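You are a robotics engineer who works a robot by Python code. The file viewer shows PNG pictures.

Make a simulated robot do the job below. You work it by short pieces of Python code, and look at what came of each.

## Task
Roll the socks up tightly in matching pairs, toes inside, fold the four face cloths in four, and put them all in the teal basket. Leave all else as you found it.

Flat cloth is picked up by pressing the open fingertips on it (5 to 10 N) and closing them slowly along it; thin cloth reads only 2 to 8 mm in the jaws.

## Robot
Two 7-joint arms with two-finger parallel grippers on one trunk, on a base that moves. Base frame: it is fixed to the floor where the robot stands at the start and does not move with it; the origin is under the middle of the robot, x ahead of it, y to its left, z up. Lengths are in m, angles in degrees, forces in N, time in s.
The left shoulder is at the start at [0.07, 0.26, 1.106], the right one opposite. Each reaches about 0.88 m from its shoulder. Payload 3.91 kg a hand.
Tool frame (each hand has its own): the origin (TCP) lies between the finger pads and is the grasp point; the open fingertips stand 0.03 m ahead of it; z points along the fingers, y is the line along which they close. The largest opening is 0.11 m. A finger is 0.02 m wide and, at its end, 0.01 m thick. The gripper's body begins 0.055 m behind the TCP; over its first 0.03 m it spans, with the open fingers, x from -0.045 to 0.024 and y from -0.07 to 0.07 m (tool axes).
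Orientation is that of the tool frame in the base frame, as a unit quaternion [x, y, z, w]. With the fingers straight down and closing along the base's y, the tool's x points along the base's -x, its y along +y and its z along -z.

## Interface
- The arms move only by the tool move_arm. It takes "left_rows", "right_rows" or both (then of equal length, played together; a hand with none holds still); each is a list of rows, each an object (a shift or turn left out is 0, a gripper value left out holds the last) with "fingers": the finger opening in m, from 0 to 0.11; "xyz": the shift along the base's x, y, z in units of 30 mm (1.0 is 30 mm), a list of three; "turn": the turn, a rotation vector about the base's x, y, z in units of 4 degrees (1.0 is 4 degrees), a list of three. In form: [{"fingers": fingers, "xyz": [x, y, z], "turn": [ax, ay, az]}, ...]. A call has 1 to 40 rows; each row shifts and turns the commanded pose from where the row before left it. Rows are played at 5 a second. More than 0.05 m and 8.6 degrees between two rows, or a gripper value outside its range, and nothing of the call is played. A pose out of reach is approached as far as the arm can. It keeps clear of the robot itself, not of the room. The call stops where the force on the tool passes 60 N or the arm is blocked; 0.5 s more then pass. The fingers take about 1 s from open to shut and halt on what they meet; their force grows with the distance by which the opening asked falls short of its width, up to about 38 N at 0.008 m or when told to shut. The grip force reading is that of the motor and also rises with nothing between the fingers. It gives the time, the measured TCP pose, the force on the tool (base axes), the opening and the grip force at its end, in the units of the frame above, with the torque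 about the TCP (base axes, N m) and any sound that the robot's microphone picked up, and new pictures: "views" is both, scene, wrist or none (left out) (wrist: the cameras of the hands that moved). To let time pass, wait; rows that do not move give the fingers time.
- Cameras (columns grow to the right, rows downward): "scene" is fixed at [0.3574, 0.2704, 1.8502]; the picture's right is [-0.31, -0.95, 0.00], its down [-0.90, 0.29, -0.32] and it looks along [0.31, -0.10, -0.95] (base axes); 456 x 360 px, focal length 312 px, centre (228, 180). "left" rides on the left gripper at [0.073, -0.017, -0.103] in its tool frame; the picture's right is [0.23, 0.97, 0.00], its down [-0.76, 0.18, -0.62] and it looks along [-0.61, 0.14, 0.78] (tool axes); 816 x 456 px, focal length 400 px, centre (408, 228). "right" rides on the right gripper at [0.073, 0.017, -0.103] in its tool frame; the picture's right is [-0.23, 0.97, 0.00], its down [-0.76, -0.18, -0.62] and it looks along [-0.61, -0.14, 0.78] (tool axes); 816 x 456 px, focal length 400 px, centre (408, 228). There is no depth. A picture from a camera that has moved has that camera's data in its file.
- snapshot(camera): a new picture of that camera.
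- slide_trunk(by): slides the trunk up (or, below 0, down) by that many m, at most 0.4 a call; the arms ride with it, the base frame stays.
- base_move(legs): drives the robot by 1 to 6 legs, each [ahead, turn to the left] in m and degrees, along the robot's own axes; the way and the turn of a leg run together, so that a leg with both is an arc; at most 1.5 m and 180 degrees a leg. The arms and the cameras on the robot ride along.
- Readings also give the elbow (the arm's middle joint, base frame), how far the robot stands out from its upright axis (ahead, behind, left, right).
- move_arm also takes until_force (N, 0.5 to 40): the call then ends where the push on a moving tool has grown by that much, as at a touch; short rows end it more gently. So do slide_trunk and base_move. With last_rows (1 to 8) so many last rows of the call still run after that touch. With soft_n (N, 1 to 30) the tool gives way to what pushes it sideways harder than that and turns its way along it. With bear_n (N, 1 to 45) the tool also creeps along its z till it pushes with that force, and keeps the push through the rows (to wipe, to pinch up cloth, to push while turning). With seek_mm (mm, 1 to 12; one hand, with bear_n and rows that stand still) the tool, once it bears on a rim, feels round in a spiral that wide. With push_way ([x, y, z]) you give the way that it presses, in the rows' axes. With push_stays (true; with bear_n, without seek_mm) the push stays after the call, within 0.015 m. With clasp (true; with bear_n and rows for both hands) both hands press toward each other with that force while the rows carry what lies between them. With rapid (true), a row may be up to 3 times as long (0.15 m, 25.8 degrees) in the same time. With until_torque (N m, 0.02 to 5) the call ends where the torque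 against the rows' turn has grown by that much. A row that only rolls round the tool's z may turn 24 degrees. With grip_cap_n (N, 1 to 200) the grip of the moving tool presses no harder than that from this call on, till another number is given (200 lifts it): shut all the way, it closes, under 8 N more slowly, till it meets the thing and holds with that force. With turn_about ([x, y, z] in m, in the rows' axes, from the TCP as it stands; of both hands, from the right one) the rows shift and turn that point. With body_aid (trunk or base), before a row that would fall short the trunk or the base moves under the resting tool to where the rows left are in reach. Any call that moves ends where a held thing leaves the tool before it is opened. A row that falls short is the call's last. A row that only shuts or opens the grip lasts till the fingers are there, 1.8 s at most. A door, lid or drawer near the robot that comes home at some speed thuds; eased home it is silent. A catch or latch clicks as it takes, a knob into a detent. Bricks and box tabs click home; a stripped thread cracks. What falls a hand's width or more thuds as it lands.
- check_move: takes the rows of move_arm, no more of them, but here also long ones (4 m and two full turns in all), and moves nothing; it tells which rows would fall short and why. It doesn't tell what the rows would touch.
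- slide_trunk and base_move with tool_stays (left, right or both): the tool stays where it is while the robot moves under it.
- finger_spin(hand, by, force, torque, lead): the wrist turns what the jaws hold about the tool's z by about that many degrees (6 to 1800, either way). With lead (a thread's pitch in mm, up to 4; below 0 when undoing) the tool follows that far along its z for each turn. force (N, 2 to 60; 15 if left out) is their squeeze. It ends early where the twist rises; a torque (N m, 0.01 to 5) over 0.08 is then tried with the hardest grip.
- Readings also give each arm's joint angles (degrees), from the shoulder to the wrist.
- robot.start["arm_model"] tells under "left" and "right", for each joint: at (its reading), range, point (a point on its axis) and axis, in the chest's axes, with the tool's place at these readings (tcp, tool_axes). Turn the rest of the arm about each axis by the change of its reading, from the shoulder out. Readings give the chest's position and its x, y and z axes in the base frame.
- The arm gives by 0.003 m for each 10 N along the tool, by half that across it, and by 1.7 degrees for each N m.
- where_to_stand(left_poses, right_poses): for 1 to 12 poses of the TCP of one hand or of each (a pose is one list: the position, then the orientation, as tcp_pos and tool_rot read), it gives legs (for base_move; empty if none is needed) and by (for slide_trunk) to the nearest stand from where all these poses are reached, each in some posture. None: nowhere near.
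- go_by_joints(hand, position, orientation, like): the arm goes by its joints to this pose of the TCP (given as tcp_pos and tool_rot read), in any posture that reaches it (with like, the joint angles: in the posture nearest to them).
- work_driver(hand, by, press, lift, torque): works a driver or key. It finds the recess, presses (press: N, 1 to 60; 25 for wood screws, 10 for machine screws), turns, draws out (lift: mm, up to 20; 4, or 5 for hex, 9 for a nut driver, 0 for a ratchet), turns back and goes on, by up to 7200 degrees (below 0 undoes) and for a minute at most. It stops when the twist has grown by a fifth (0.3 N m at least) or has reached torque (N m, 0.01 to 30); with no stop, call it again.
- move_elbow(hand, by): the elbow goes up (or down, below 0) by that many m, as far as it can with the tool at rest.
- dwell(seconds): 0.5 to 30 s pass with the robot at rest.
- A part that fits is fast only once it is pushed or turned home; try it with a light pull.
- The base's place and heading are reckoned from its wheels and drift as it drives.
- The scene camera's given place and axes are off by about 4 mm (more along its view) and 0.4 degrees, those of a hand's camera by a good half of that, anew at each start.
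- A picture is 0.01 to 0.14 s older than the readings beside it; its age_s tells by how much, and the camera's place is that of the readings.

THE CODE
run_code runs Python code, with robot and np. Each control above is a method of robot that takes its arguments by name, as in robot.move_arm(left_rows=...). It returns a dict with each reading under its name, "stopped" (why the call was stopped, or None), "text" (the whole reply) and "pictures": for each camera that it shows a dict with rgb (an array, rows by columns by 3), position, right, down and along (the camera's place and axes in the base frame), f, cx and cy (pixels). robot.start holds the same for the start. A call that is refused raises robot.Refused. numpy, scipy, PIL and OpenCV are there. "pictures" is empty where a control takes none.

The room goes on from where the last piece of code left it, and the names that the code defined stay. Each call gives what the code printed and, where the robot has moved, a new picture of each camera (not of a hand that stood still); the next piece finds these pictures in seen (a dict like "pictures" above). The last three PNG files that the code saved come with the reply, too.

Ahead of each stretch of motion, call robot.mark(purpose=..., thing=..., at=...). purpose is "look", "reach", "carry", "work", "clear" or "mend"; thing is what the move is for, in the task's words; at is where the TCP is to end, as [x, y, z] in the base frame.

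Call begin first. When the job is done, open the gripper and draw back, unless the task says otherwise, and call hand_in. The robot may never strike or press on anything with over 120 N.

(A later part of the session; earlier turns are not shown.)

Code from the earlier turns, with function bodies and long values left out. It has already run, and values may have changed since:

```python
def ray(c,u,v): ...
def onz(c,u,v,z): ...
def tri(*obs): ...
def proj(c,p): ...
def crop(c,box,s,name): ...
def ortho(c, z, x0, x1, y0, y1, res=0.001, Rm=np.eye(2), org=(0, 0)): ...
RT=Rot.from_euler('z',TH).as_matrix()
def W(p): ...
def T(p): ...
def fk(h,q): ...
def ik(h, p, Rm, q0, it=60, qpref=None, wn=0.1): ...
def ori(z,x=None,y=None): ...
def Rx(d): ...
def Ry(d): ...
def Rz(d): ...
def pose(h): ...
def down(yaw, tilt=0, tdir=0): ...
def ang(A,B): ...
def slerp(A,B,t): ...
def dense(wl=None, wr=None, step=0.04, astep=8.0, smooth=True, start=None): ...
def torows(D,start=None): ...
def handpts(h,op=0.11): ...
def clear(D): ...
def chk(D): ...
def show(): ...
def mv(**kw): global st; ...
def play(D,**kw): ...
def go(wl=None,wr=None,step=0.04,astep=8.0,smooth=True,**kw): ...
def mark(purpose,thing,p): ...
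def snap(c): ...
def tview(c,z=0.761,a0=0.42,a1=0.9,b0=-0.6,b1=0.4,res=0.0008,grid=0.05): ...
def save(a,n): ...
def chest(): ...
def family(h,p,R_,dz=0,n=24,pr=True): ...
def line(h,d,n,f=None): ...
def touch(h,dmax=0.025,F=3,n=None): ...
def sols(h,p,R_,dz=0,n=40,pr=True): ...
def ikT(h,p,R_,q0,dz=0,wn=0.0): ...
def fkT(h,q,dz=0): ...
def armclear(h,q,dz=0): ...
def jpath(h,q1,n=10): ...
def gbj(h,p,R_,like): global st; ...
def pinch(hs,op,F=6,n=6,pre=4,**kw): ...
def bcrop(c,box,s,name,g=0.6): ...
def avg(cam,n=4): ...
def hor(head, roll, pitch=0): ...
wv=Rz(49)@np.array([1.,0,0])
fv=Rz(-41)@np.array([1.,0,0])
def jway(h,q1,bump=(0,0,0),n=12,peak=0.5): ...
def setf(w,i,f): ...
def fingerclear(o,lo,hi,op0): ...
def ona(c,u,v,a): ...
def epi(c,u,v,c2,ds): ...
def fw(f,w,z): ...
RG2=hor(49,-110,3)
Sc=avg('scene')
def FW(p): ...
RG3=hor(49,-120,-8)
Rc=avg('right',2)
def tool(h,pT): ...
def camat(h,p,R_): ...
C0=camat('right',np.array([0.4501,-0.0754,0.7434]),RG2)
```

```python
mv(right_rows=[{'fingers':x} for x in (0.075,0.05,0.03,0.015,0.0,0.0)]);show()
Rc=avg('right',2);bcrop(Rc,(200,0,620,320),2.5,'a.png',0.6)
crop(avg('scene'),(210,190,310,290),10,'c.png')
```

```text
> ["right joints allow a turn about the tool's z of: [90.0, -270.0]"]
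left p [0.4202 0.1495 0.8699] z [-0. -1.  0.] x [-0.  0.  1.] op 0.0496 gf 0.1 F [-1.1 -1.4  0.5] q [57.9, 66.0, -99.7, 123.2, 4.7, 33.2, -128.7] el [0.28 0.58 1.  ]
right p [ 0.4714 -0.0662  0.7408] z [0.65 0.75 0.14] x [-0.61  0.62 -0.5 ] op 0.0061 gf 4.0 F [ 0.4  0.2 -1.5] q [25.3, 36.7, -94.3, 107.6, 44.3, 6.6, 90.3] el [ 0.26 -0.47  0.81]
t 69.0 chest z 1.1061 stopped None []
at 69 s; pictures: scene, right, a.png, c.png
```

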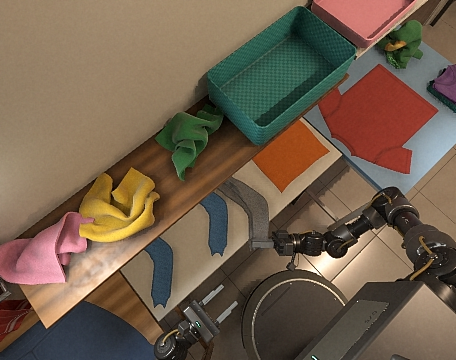

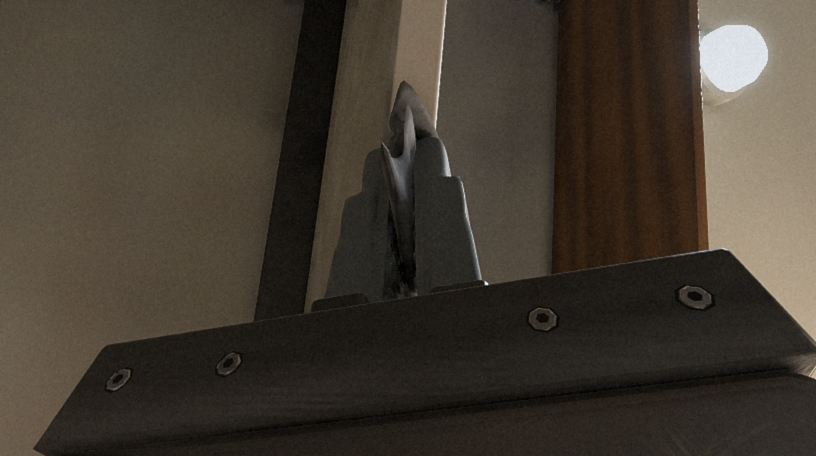

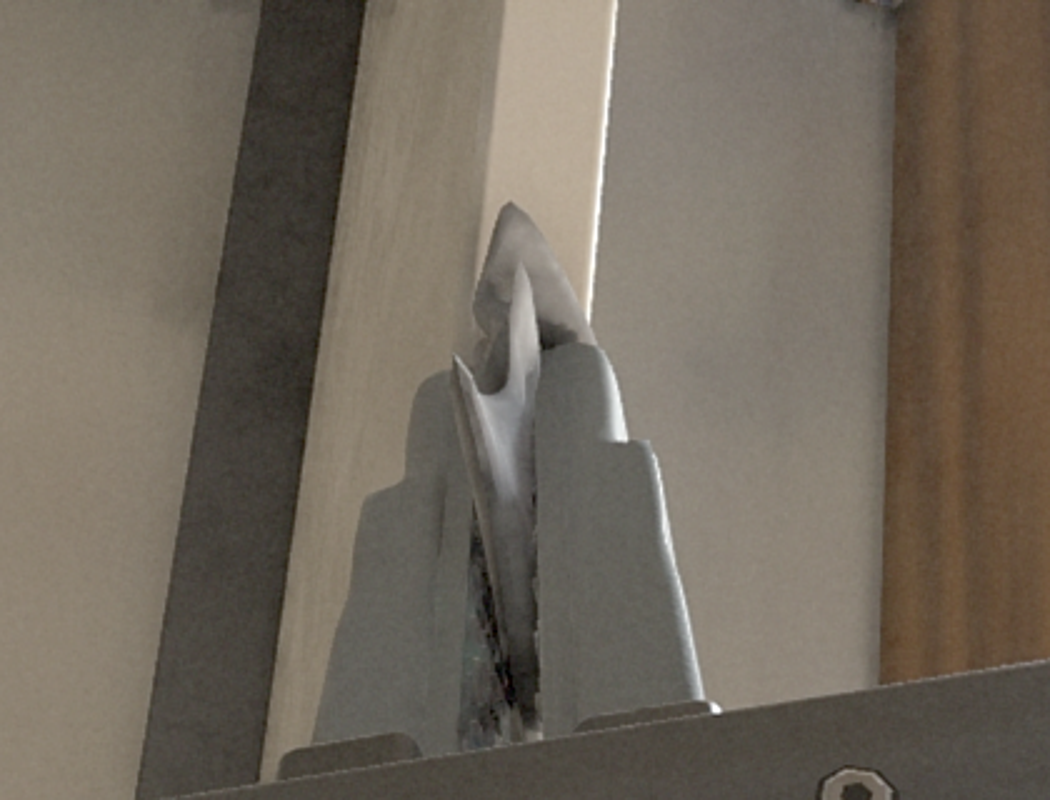

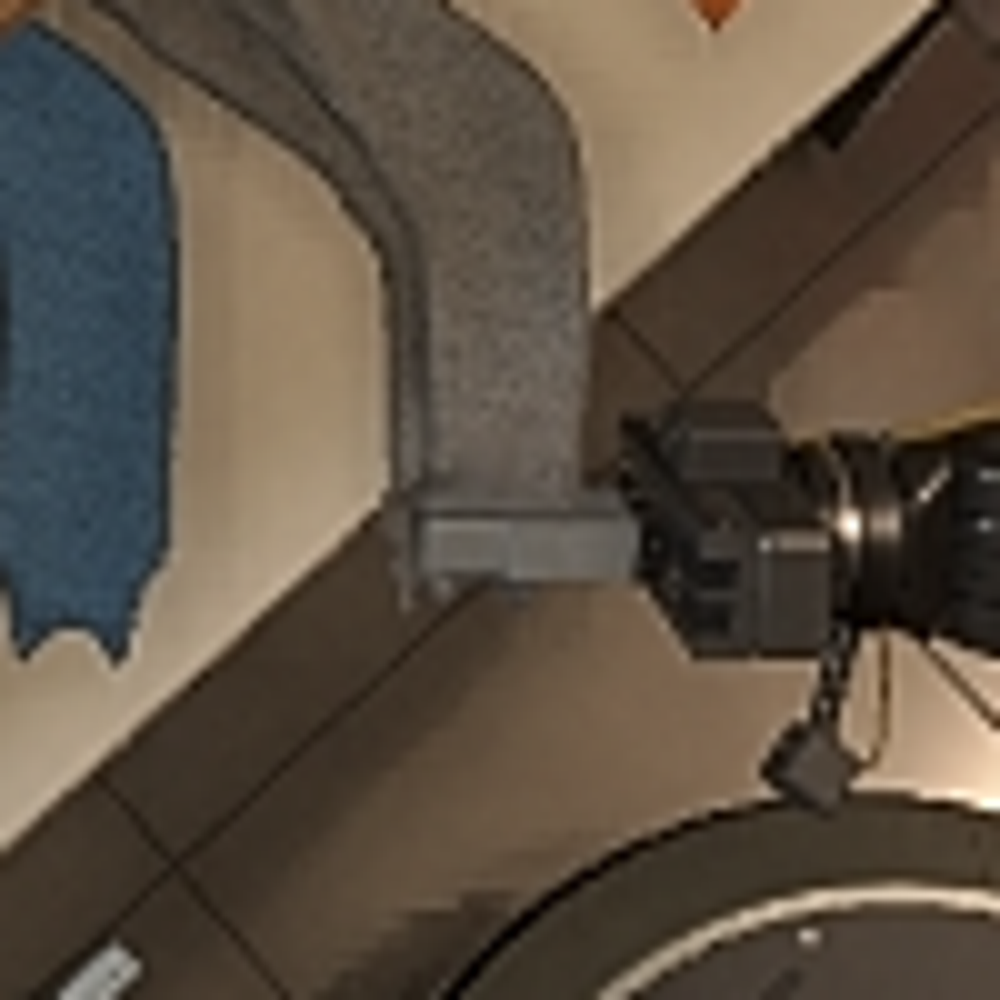

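```python
wr=[((0.468,-0.066,0.775),hor(49,-120,-5),0.0),((0.462,-0.062,0.88),hor(55,-135,0)),((0.45,-0.05,0.98),hor(70,-165,0)),((0.44,-0.04,1.04),hor(85,-200,0))]
D=dense(wr=wr,step=0.025);txt=robot.check_move(**torows(D))['text'];print(txt,clear(D))
if 'every row' in txt:
    mark('work','gray socks, roll up',(0.44,-0.04,1.04))
    play(D);show()
    crop(avg('scene'),(190,170,330,310),7,'c.png');Lc=avg('left');save(Lc['rgb'],'a.png')
```

```text
every row is in reach {('right', 'table'): (0.014, 1)}
  > ["right joints allow a turn about the tool's z of: [110.0, -230.0]"]
left p [0.4203 0.1497 0.8698] z [-0. -1.  0.] x [-0.  0.  1.] op 0.0496 gf 0.1 F [-1.1 -1.6  0.4] q [57.9, 65.9, -99.7, 123.1, 4.7, 33.2, -128.7] el [0.28 0.58 1.  ]
right p [ 0.4401 -0.0404  1.0394] z [0.08 1.   0.  ] x [ 0.34 -0.02 -0.94] op 0.0044 gf 38.2 F [ 0.5 -0.1 -1.8] q [75.8, 49.5, -88.8, 139.1, 0.6, -4.1, 56.9] el [ 0.39 -0.54  1.04]
t 72.4 chest z 1.1065 stopped None []
at 73 s; pictures: scene, right, c.png, a.png
```

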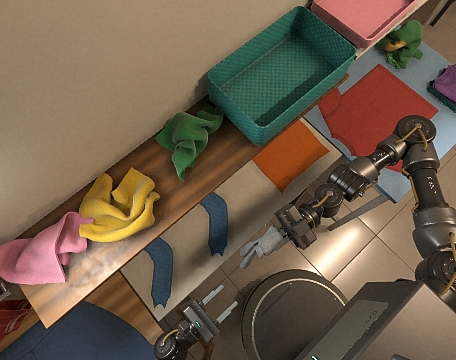

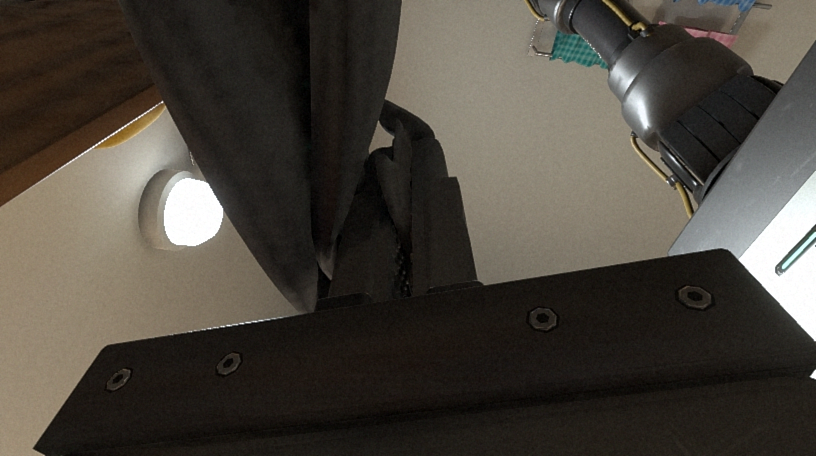

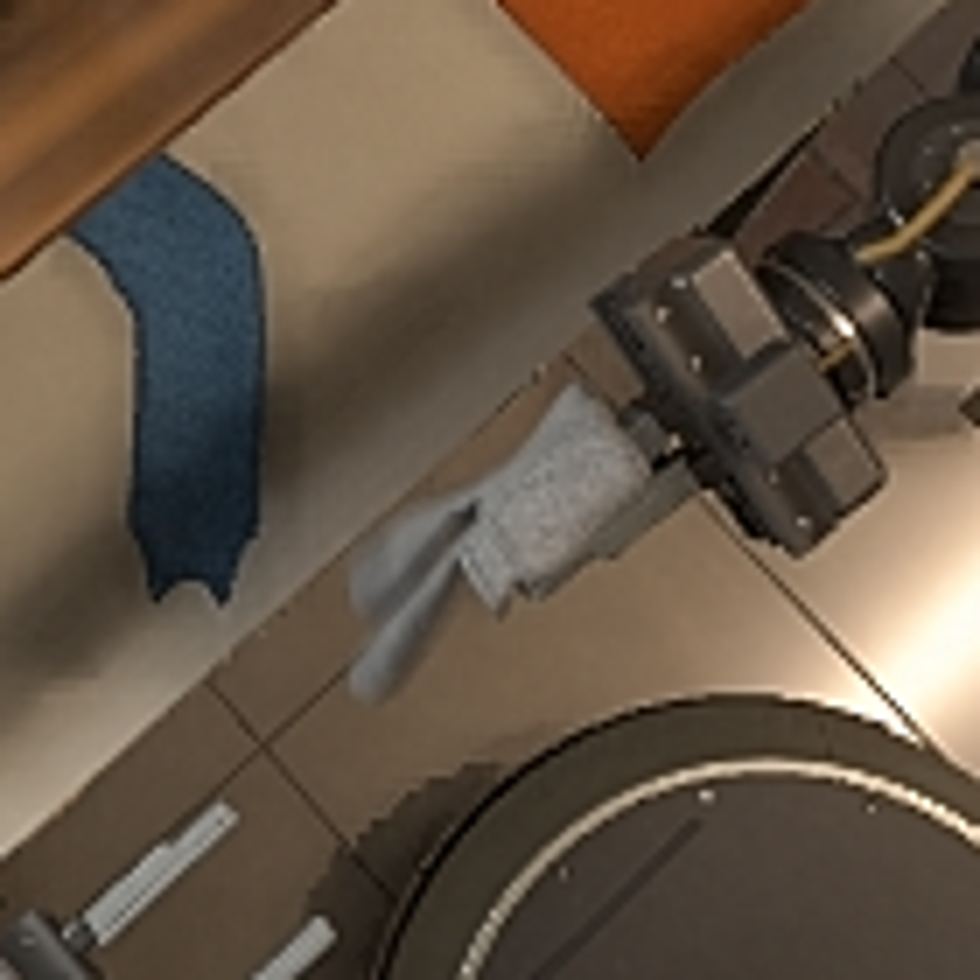

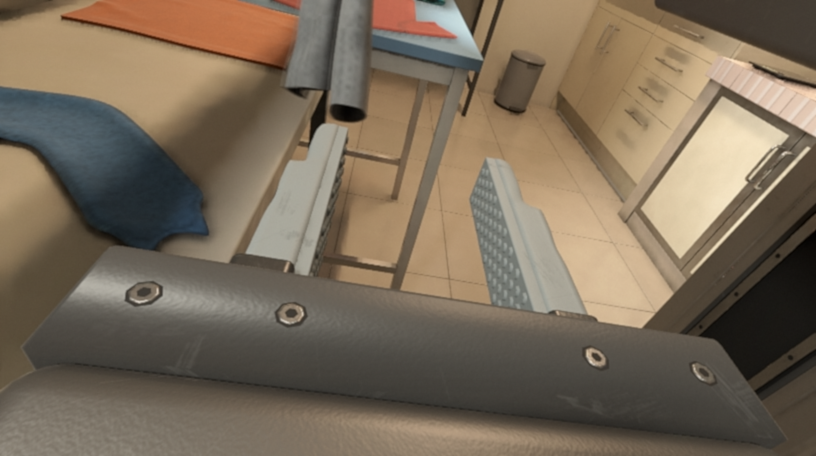

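```python
def roll(h,deg,per=12,**kw):
    p,R_=pose(h);n=int(np.ceil(abs(deg)/per));z=W(R_[:,2])
    return mv(**{h+'_rows':[{'turn':[float(x) for x in z*deg/n/4]} for _ in range(n)]},**kw)
roll('right',-110,10);show()
crop(avg('scene'),(220,190,320,290),9,'c.png');bcrop(avg('right'),(150,0,650,330),2,'a.png',0.6)
```

```text
> ["right joints allow a turn about the tool's z of: [220.0, -120.0]"]
left p [0.4202 0.1495 0.8698] z [-0. -1.  0.] x [-0.  0.  1.] op 0.0496 gf 0.0 F [-1.  -1.6  0.1] q [57.9, 66.0, -99.7, 123.2, 4.7, 33.2, -128.6] el [0.28 0.58 1.  ]
right p [ 0.4394 -0.04    1.0393] z [0.08 1.   0.01] x [ 0.76 -0.07  0.64] op 0.0044 gf 37.8 F [ 0.4  0.1 -1.6] q [73.4, 49.3, -85.1, 139.2, -1.9, -4.3, -53.0] el [ 0.39 -0.54  1.03]
t 78.1 chest z 1.1058 stopped None []
at 79 s; pictures: scene, right, c.png, a.png
```

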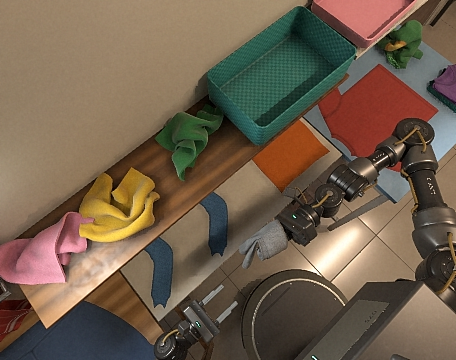

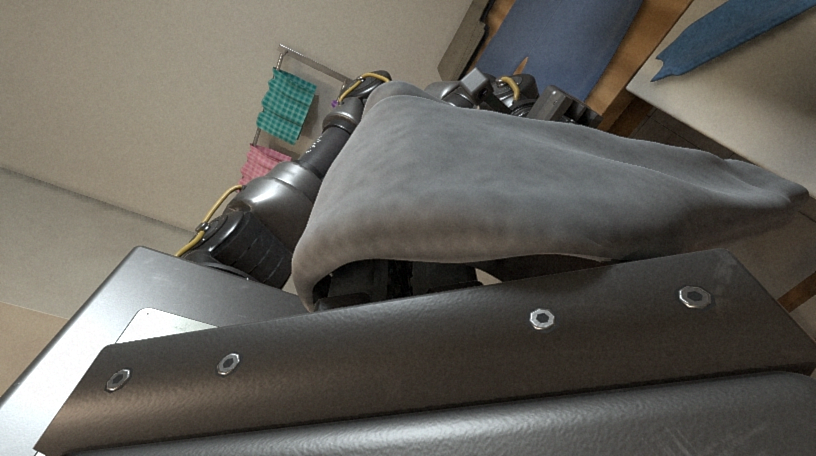

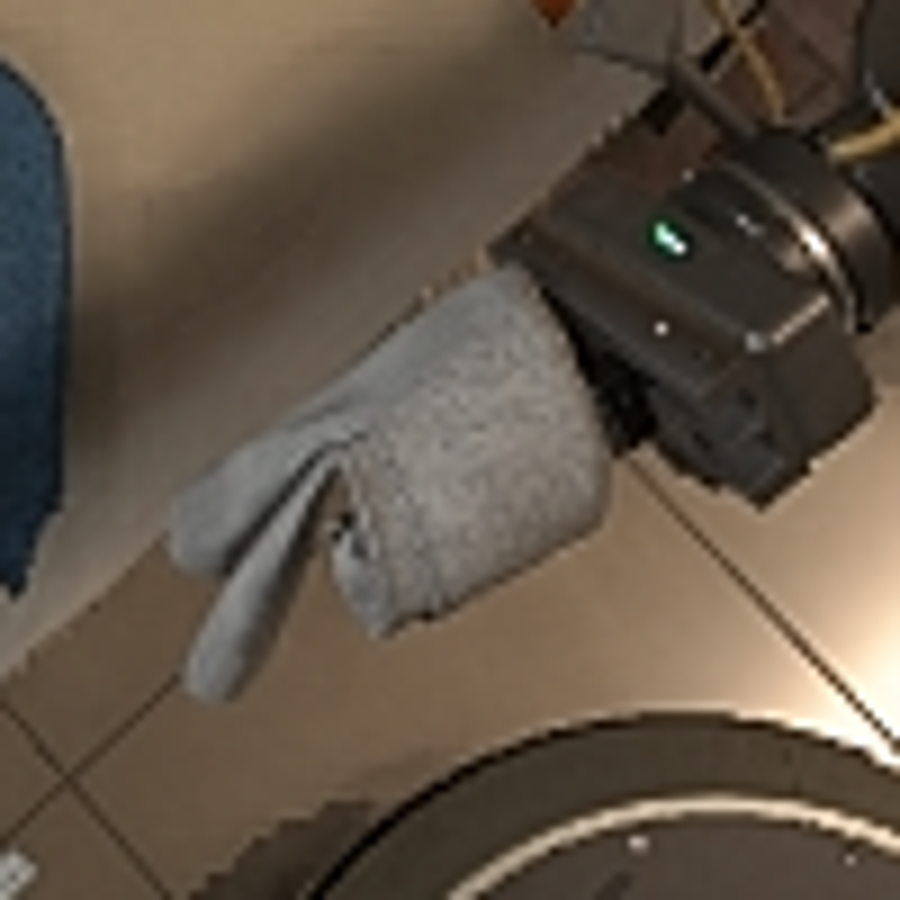

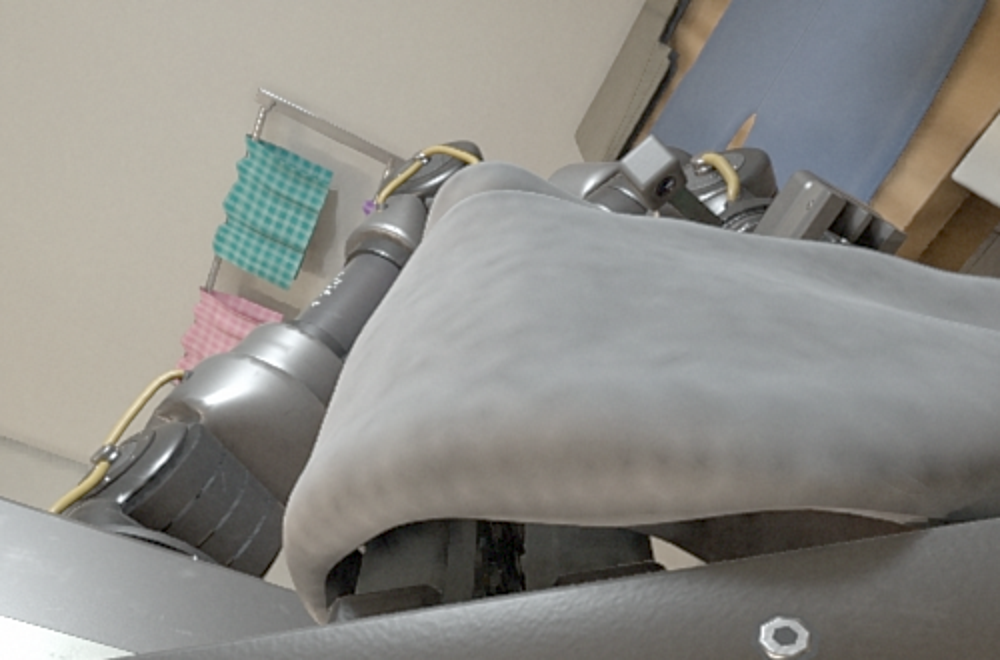

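```python
roll('right',-112,10);show()
crop(avg('scene'),(220,190,320,290),9,'c.png');bcrop(avg('right'),(100,0,816,330),1.6,'a.png',0.6);save(avg('left')['rgb'],'b.png')
```

```text
> ["right joints allow a turn about the tool's z of: [330.0, 0.0]"]
left p [0.4203 0.1495 0.8699] z [-0. -1.  0.] x [-0.  0.  1.] op 0.0496 gf 0.2 F [-1.  -1.8  0.4] q [57.8, 65.9, -99.8, 123.0, 4.7, 33.3, -128.8] el [0.28 0.58 1.01]
right p [ 0.4401 -0.04    1.0391] z [0.08 1.   0.  ] x [-0.88  0.07  0.47] op 0.0044 gf 37.9 F [ 0.4 -0.4 -1.3] q [69.7, 49.0, -80.0, 138.9, -5.4, -3.8, -164.6] el [ 0.39 -0.54  1.02]
t 84.5 chest z 1.1074 stopped None []
at 85 s; pictures: scene, right, c.png, a.png, b.png
```

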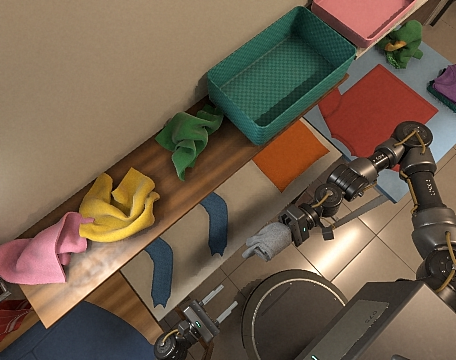

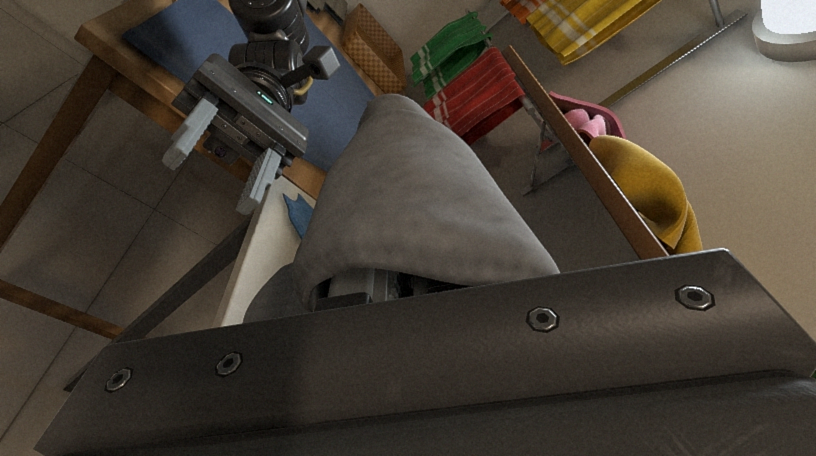

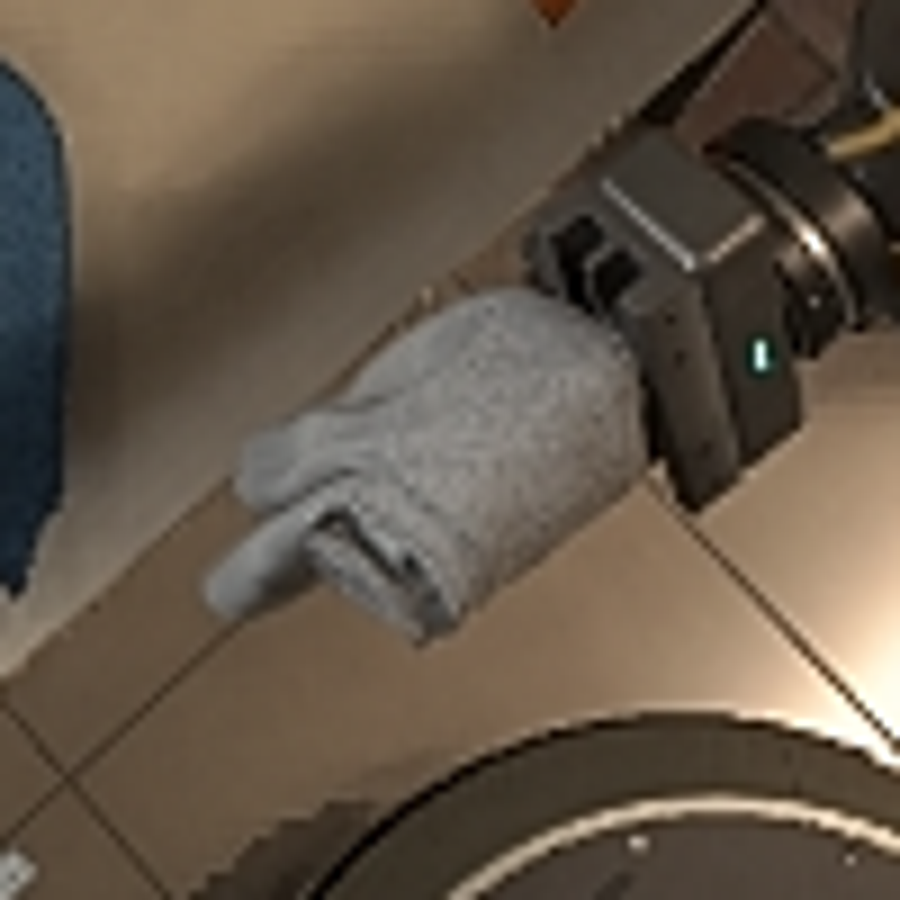

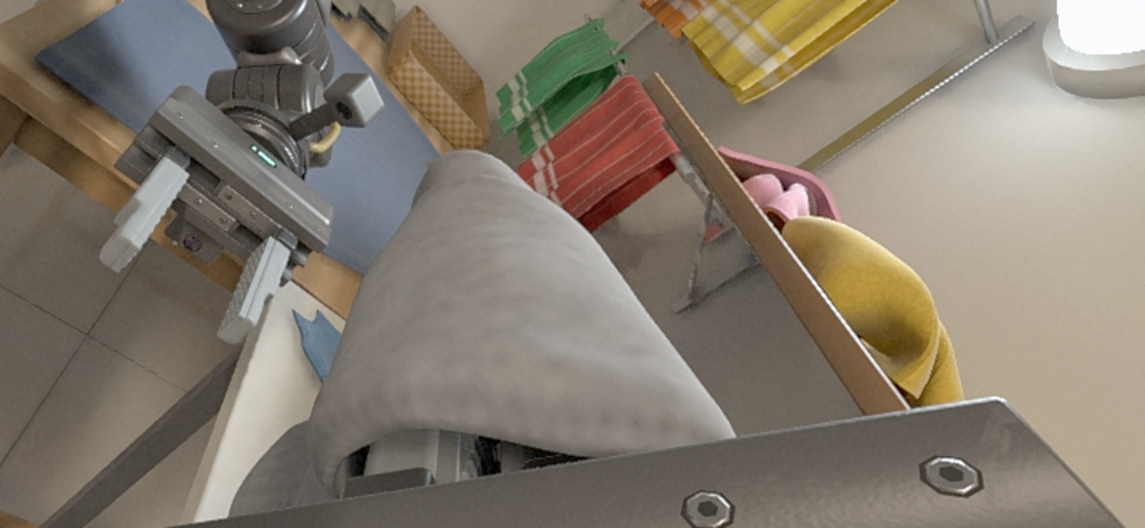

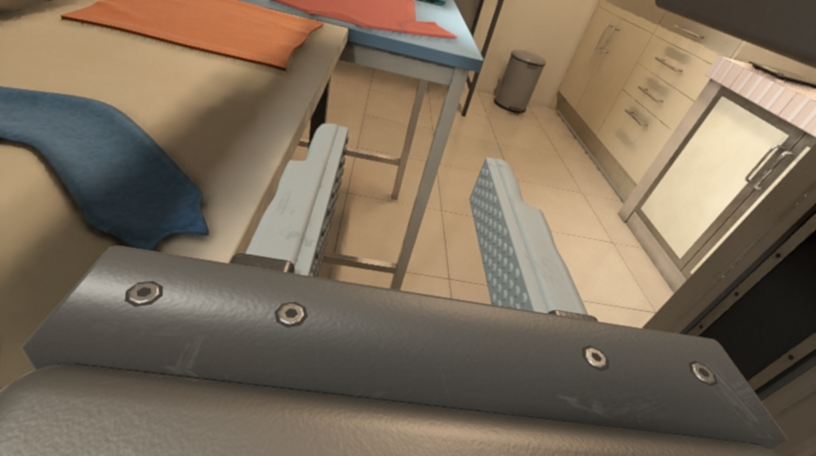

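```python
Sc=avg('scene')
for uv in [(247.5,241),(245,257)]:print([T(onz(Sc,*uv,z)) for z in (0.87,0.9,0.93)])
mark('reach','gray socks, cuffs',(0.45,0.09,0.915))
go(wl=[((0.45,0.095,0.915),hor(-90,0),0.09)],step=0.02);show()
Lc=avg('left');bcrop(Lc,(200,0,620,320),2.5,'a.png',0.8);crop(avg('scene'),(200,200,300,300),9,'c.png')
```

```text
[array([ 0.4959, -0.0277,  0.87  ]), array([ 0.494 , -0.0236,  0.9   ]), array([ 0.4922, -0.0195,  0.93  ])]
[array([0.4652, 0.0108, 0.87  ]), array([0.4643, 0.0137, 0.9   ]), array([0.4633, 0.0166, 0.93  ])]
  > ["left joints allow a turn about the tool's z of: [50.0, -290.0]"]
left p [0.45   0.0951 0.9152] z [ 0. -1. -0.] x [ 0. -0.  1.] op 0.0898 gf 0.1 F [-1.2 -1.7  0.8] q [64.1, 58.9, -97.1, 125.6, 3.8, 23.1, -120.3] el [0.33 0.56 1.01]
right p [ 0.4401 -0.0398  1.0392] z [0.08 1.   0.  ] x [-0.88  0.07  0.48] op 0.0044 gf 38.1 F [ 0.5 -0.2 -1.6] q [69.9, 48.9, -80.0, 138.9, -5.4, -3.9, -164.3] el [ 0.39 -0.54  1.02]
t 86.3 chest z 1.1071 stopped None []
at 86 s; pictures: scene, left, a.png, c.png
```

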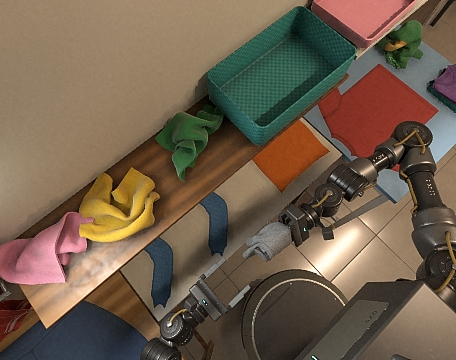

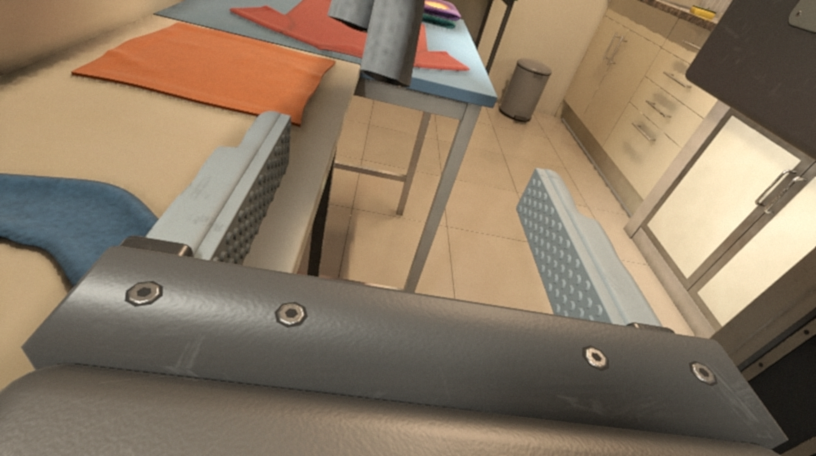

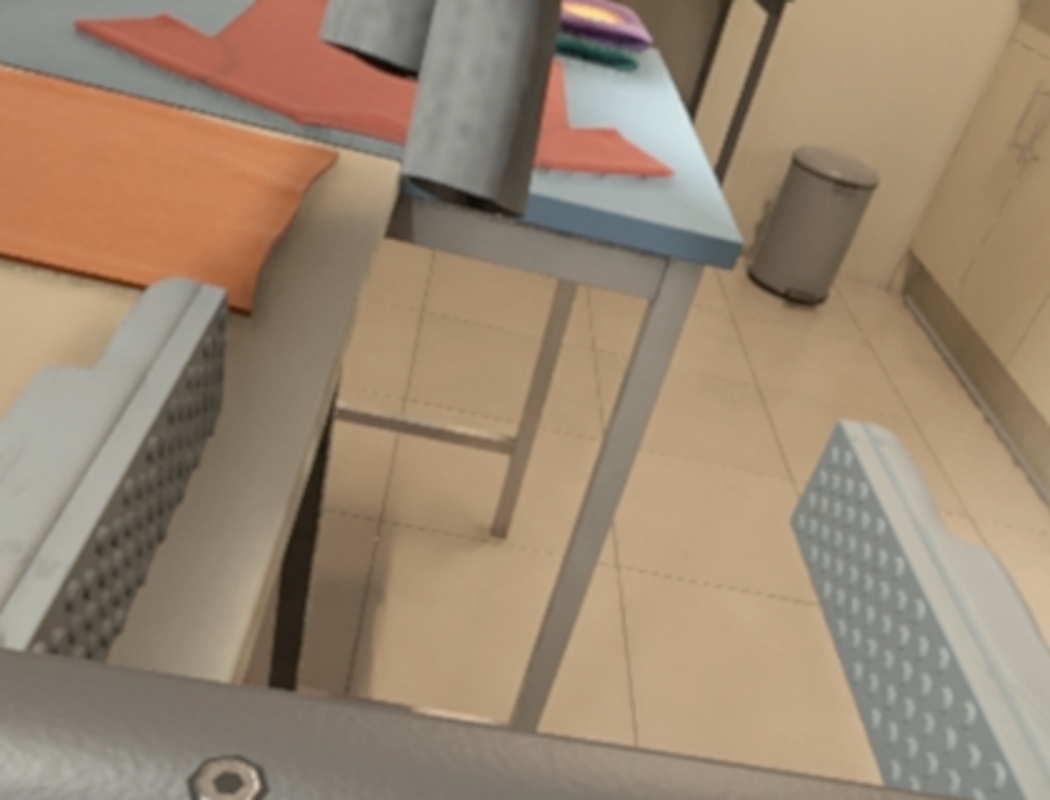

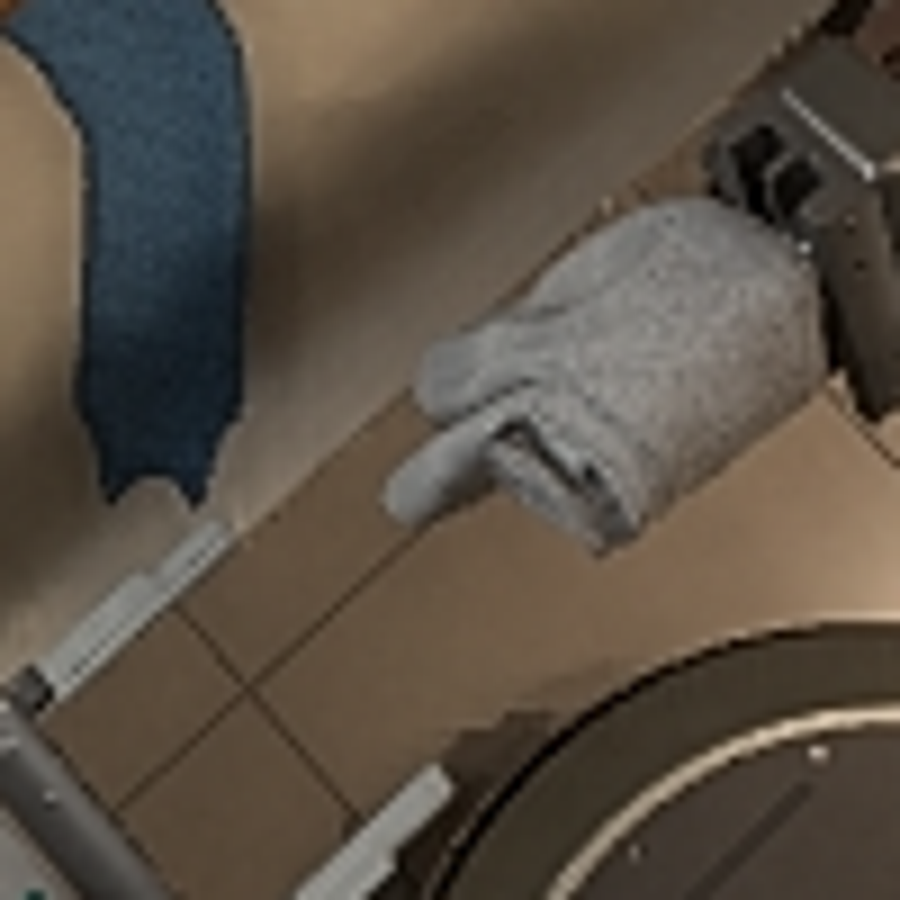

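```python
Sc=avg('scene')
for n,o in [('inner cuff',[(Lc,385,76),(Sc,243.8,256.8)]),('outer cuff',[(Lc,345,21),(Sc,246.6,242.3)])]:
    p,e=tri(*o);print(n,T(p),e)
for n,uv in [('in far low',(395,85)),('out far low',(361,31))]:
    o,d=ray(Lc,*uv);print(n,[T(o+d*s).round(3) for s in (0.22,0.25,0.28,0.31)])
print('roll tip end', [T(onz(Sc,u,v,1.05)).round(3) for u,v in [(257,247),(267,261),(278,222),(291,241)]])
```

```text
inner cuff [0.4648 0.0189 0.9306] [0.0012, 0.0012]
outer cuff [ 0.4886 -0.0137  0.9408] [0.0019, 0.0019]
in far low [array([ 0.457, -0.01 ,  0.918]), array([ 0.456, -0.039,  0.908]), array([ 0.455, -0.067,  0.898]), array([ 0.453, -0.095,  0.888])]
out far low [array([ 0.479, -0.016,  0.938]), array([ 0.48 , -0.045,  0.931]), array([ 0.482, -0.074,  0.924]), array([ 0.484, -0.103,  0.916])]
roll tip end [array([ 0.458, -0.011,  1.05 ]), array([ 0.416, -0.006,  1.05 ]), array([ 0.469, -0.095,  1.05 ]), array([ 0.412, -0.086,  1.05 ])]
at 86 s; pictures: none, as the robot has not moved
```

```python
mark('reach','gray socks, cuffs',(0.472,-0.016,0.948))
go(wl=[((0.472,0.06,0.945),hor(-90,0),0.09),((0.472,-0.016,0.948),None)],step=0.022)
Lc=avg('left',2);bcrop(Lc,(150,0,650,330),2,'a.png',0.8)
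mv(left_rows=[{'fingers':0.06},{'fingers':0.035},{'fingers':0.015},{'fingers':0.0}]);show()
Lc=avg('left',2);bcrop(Lc,(150,0,650,330),2,'b.png',0.8);crop(avg('scene'),(200,200,300,300),9,'c.png')
```

```text
> ["left joints allow a turn about the tool's z of: [60.0, -290.0]"]
  > ["left joints allow a turn about the tool's z of: [60.0, -290.0]"]
left p [ 0.4715 -0.0162  0.9483] z [-0. -1.  0.] x [-0.  0.  1.] op 0.0037 gf 38.3 F [-0.5 -1.6  0.7] q [67.9, 41.4, -94.1, 123.5, 3.1, 8.3, -114.6] el [0.41 0.48 0.99]
right p [ 0.44   -0.0399  1.0393] z [0.08 1.   0.  ] x [-0.88  0.07  0.48] op 0.0044 gf 37.7 F [ 0.3 -0.  -1.4] q [69.9, 48.9, -79.9, 138.9, -5.4, -3.9, -164.2] el [ 0.39 -0.54  1.02]
t 90.8 chest z 1.1066 stopped None []
at 91 s; pictures: scene, left, a.png, b.png, c.png
```

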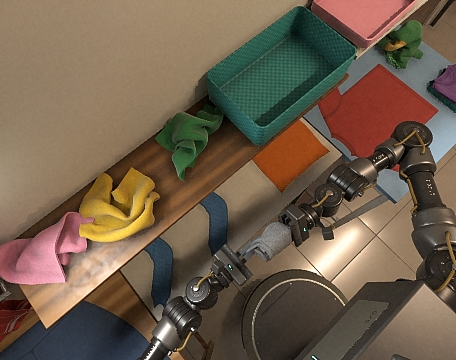

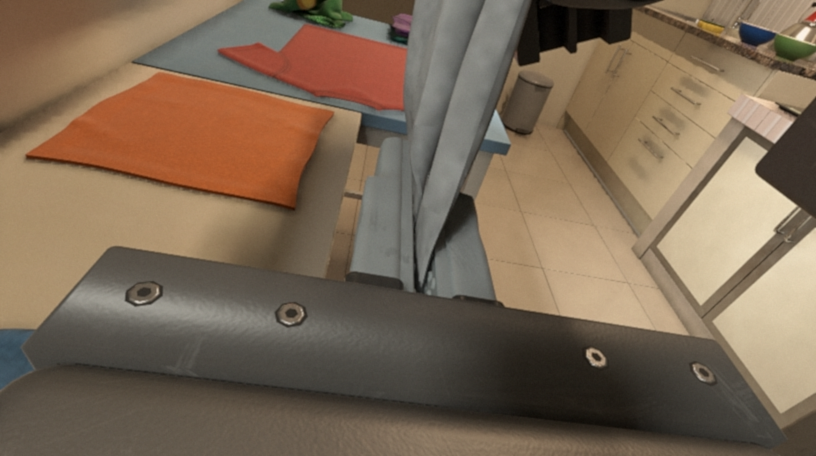

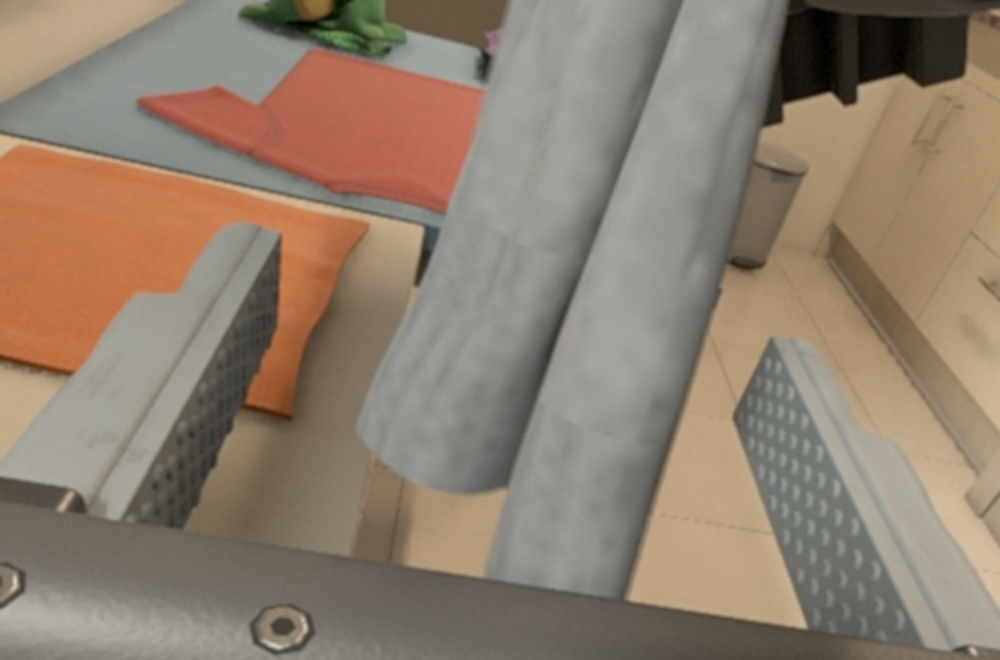

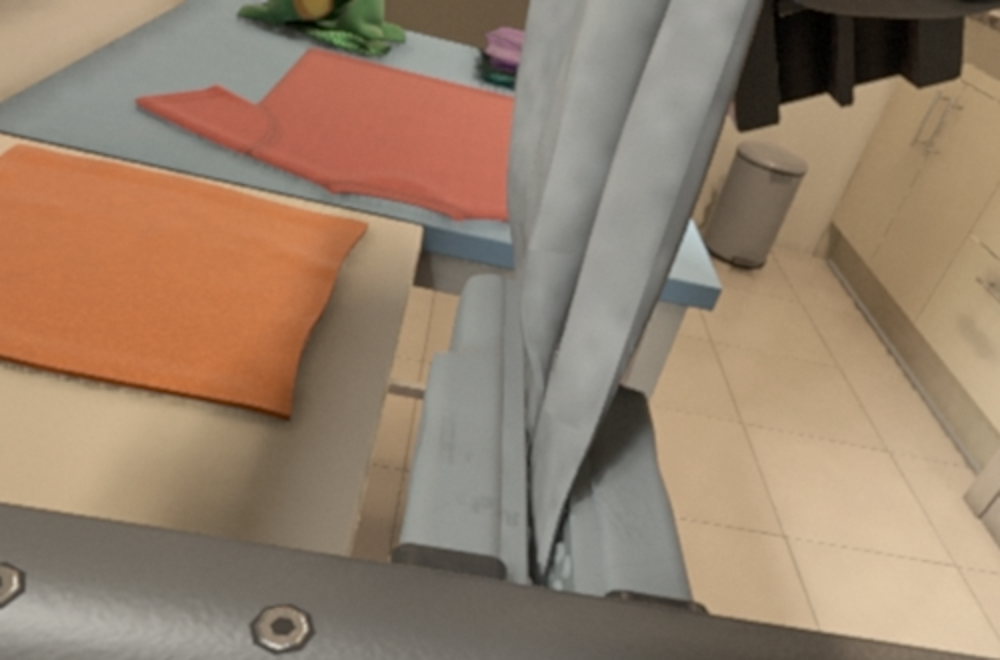

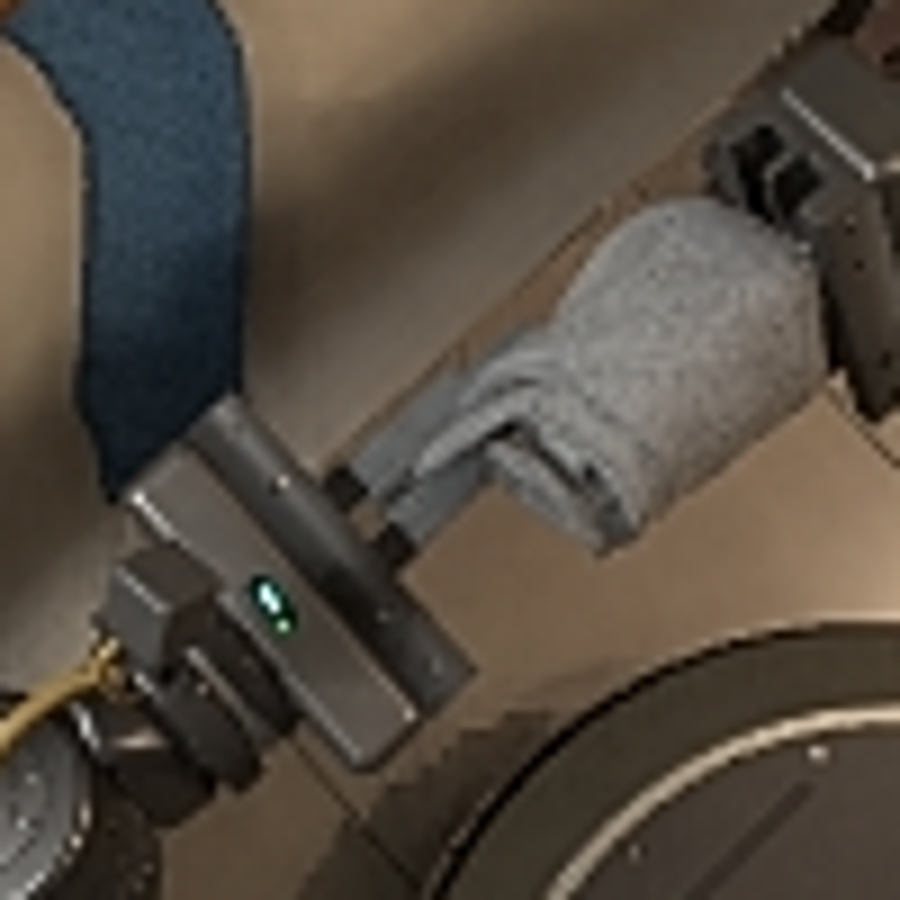

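```python
mark('work','gray socks, roll up',(0.468,-0.04,0.925))
r=mv(left_rows=line('left',(-0.004,-0.022,-0.008),3)+line('left',(0,-0.002,-0.024),6),until_force=2.0);show()
Lc=avg('left',2);bcrop(Lc,(150,0,650,330),2,'b.png',0.8);crop(avg('scene'),(200,200,300,300),9,'c.png')
```

```text
> ["left joints allow a turn about the tool's z of: [50.0, -290.0]", "stopped in row 7 (left hand): the force on the tool changed by as much as was asked; the commanded pose now lies on the row's line, as far along as the tool got"]
left p [ 0.4676 -0.0388  0.9316] z [-0. -1.  0.] x [-0.  0.  1.] op 0.0037 gf 37.9 F [-0.8 -1.3  1.4] q [65.5, 37.7, -94.4, 121.7, 3.5, 6.4, -117.0] el [0.42 0.46 0.97]
right p [ 0.4405 -0.0406  1.0379] z [0.08 1.   0.  ] x [-0.88  0.07  0.47] op 0.0044 gf 37.6 F [ 0.6 -0.4 -2.5] q [69.6, 49.0, -79.9, 138.8, -5.3, -3.7, -165.0] el [ 0.39 -0.54  1.02]
t 93.1 chest z 1.1066 stopped stopped in row 7 (left hand): the force on the tool changed by as much as was asked; the commanded pose now lies on the row's line, as far along as the tool got []
at 93 s; pictures: scene, left, b.png, c.png
```

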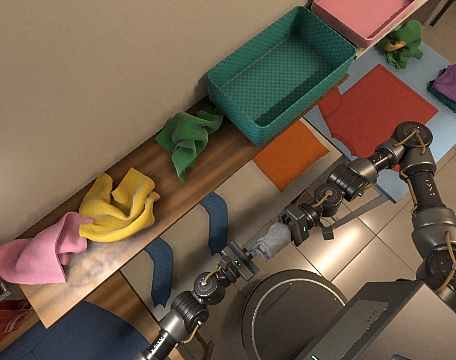

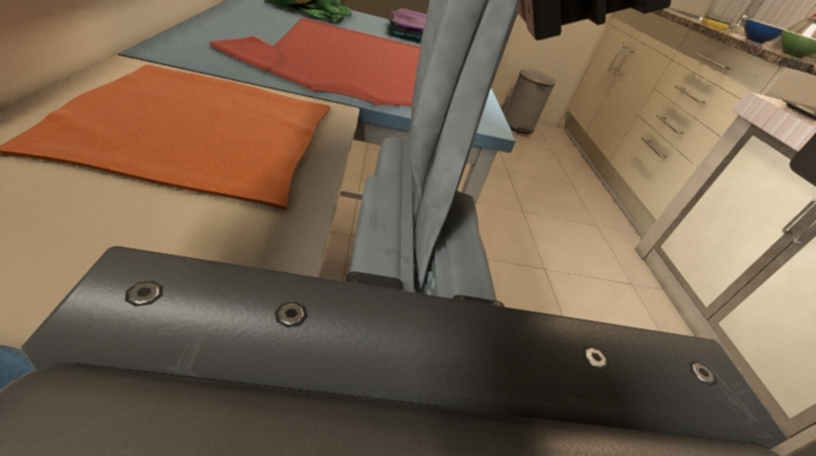

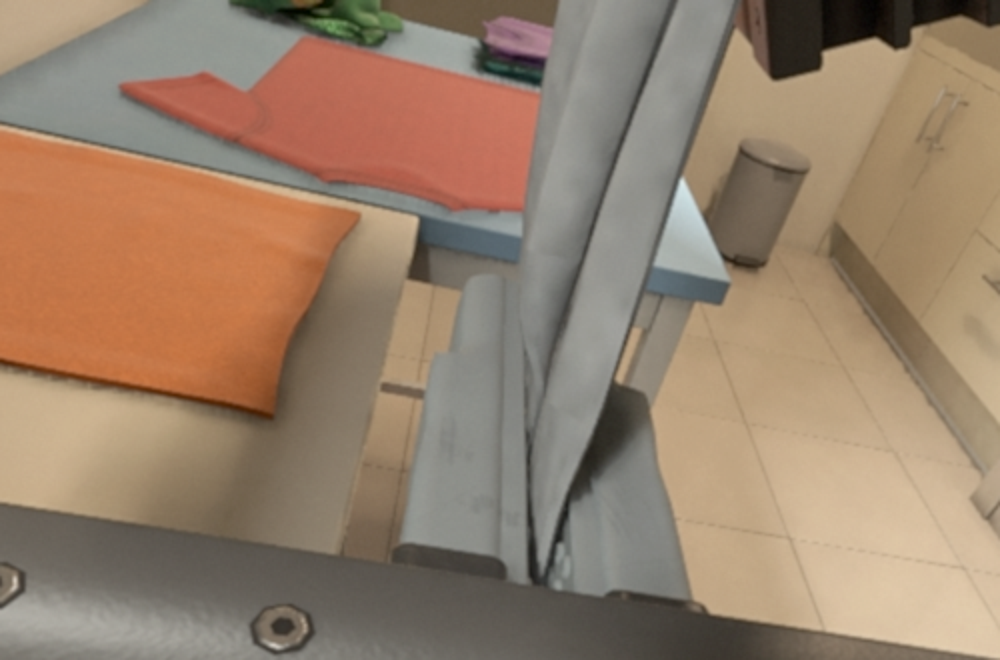

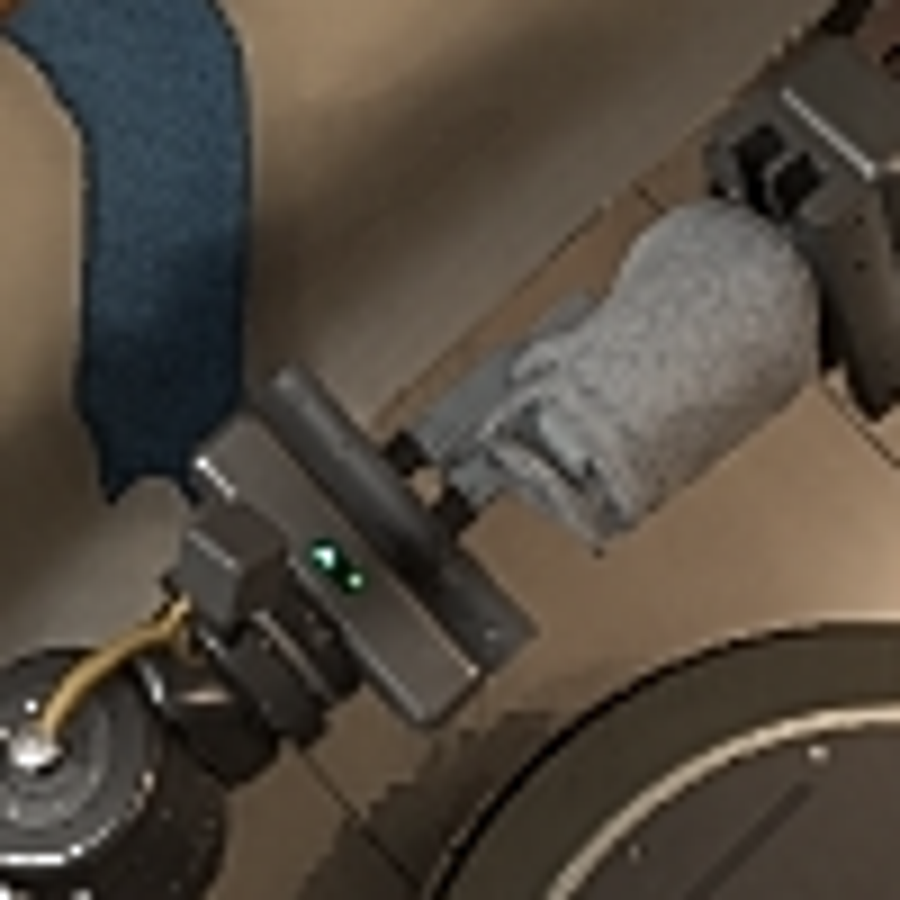

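```python
pr_,Rr_=pose('right');pl_,Rl_=pose('left')
def orbit(C,R,L0,phi,b,lag=0):
    M=Ry(phi);p=np.array([C[0],b,C[2]])+M@np.array([R,0,-(L0-R*np.radians(phi))])
    return p,Ry(phi-lag)@hor(-90,0)
Cc=pr_.copy();L0=0.107;R0=0.023
wl=[orbit(Cc,R0,L0,ph,-0.04) for ph in (15,30,45,60,75,90,100)]
print([w[0].round(3) for w in wl])
D=dense(wl,None,step=0.02,smooth=False);print(clear(D))
play(D);show()
Lc=avg('left',2);bcrop(Lc,(150,0,650,330),2,'b.png',0.8);crop(avg('scene'),(200,200,320,320),8,'c.png');bcrop(avg('right',2),(100,0,700,330),1.8,'a.png',0.6)
```

```text
[array([ 0.437, -0.04 ,  0.934]), array([ 0.413, -0.04 ,  0.944]), array([ 0.394, -0.04 ,  0.959]), array([ 0.38 , -0.04 ,  0.977]), array([ 0.372, -0.04 ,  0.996]), array([ 0.37 , -0.04 ,  1.015]), array([ 0.371, -0.04 ,  1.027])]
{}
  > ['left hand out of reach, approached as far as the arm can: row 12 (row 12: joint 4 at its end (1 is at the shoulder); short by 0.009 m and 7.0 degrees)', "left joints allow a turn about the tool's z of: [150.0, -200.0]"]
left p [ 0.3721 -0.0401  1.0083] z [ 0. -1. -0.] x [1.   0.   0.08] op 0.0037 gf 38.1 F [ 0.1 -1.7  0.2] q [67.9, 37.8, -90.2, 143.9, 0.2, -16.1, -26.7] el [0.42 0.46 0.99]
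right p [ 0.4402 -0.0405  1.0382] z [0.08 1.   0.  ] x [-0.88  0.07  0.47] op 0.0044 gf 38.0 F [-1.1 -0.2 -1.1] q [69.5, 49.0, -80.0, 138.8, -5.3, -3.7, -165.1] el [ 0.39 -0.54  1.02]
t 95.7 chest z 1.1074 stopped None []
at 96 s; pictures: scene, left, b.png, c.png, a.png
```

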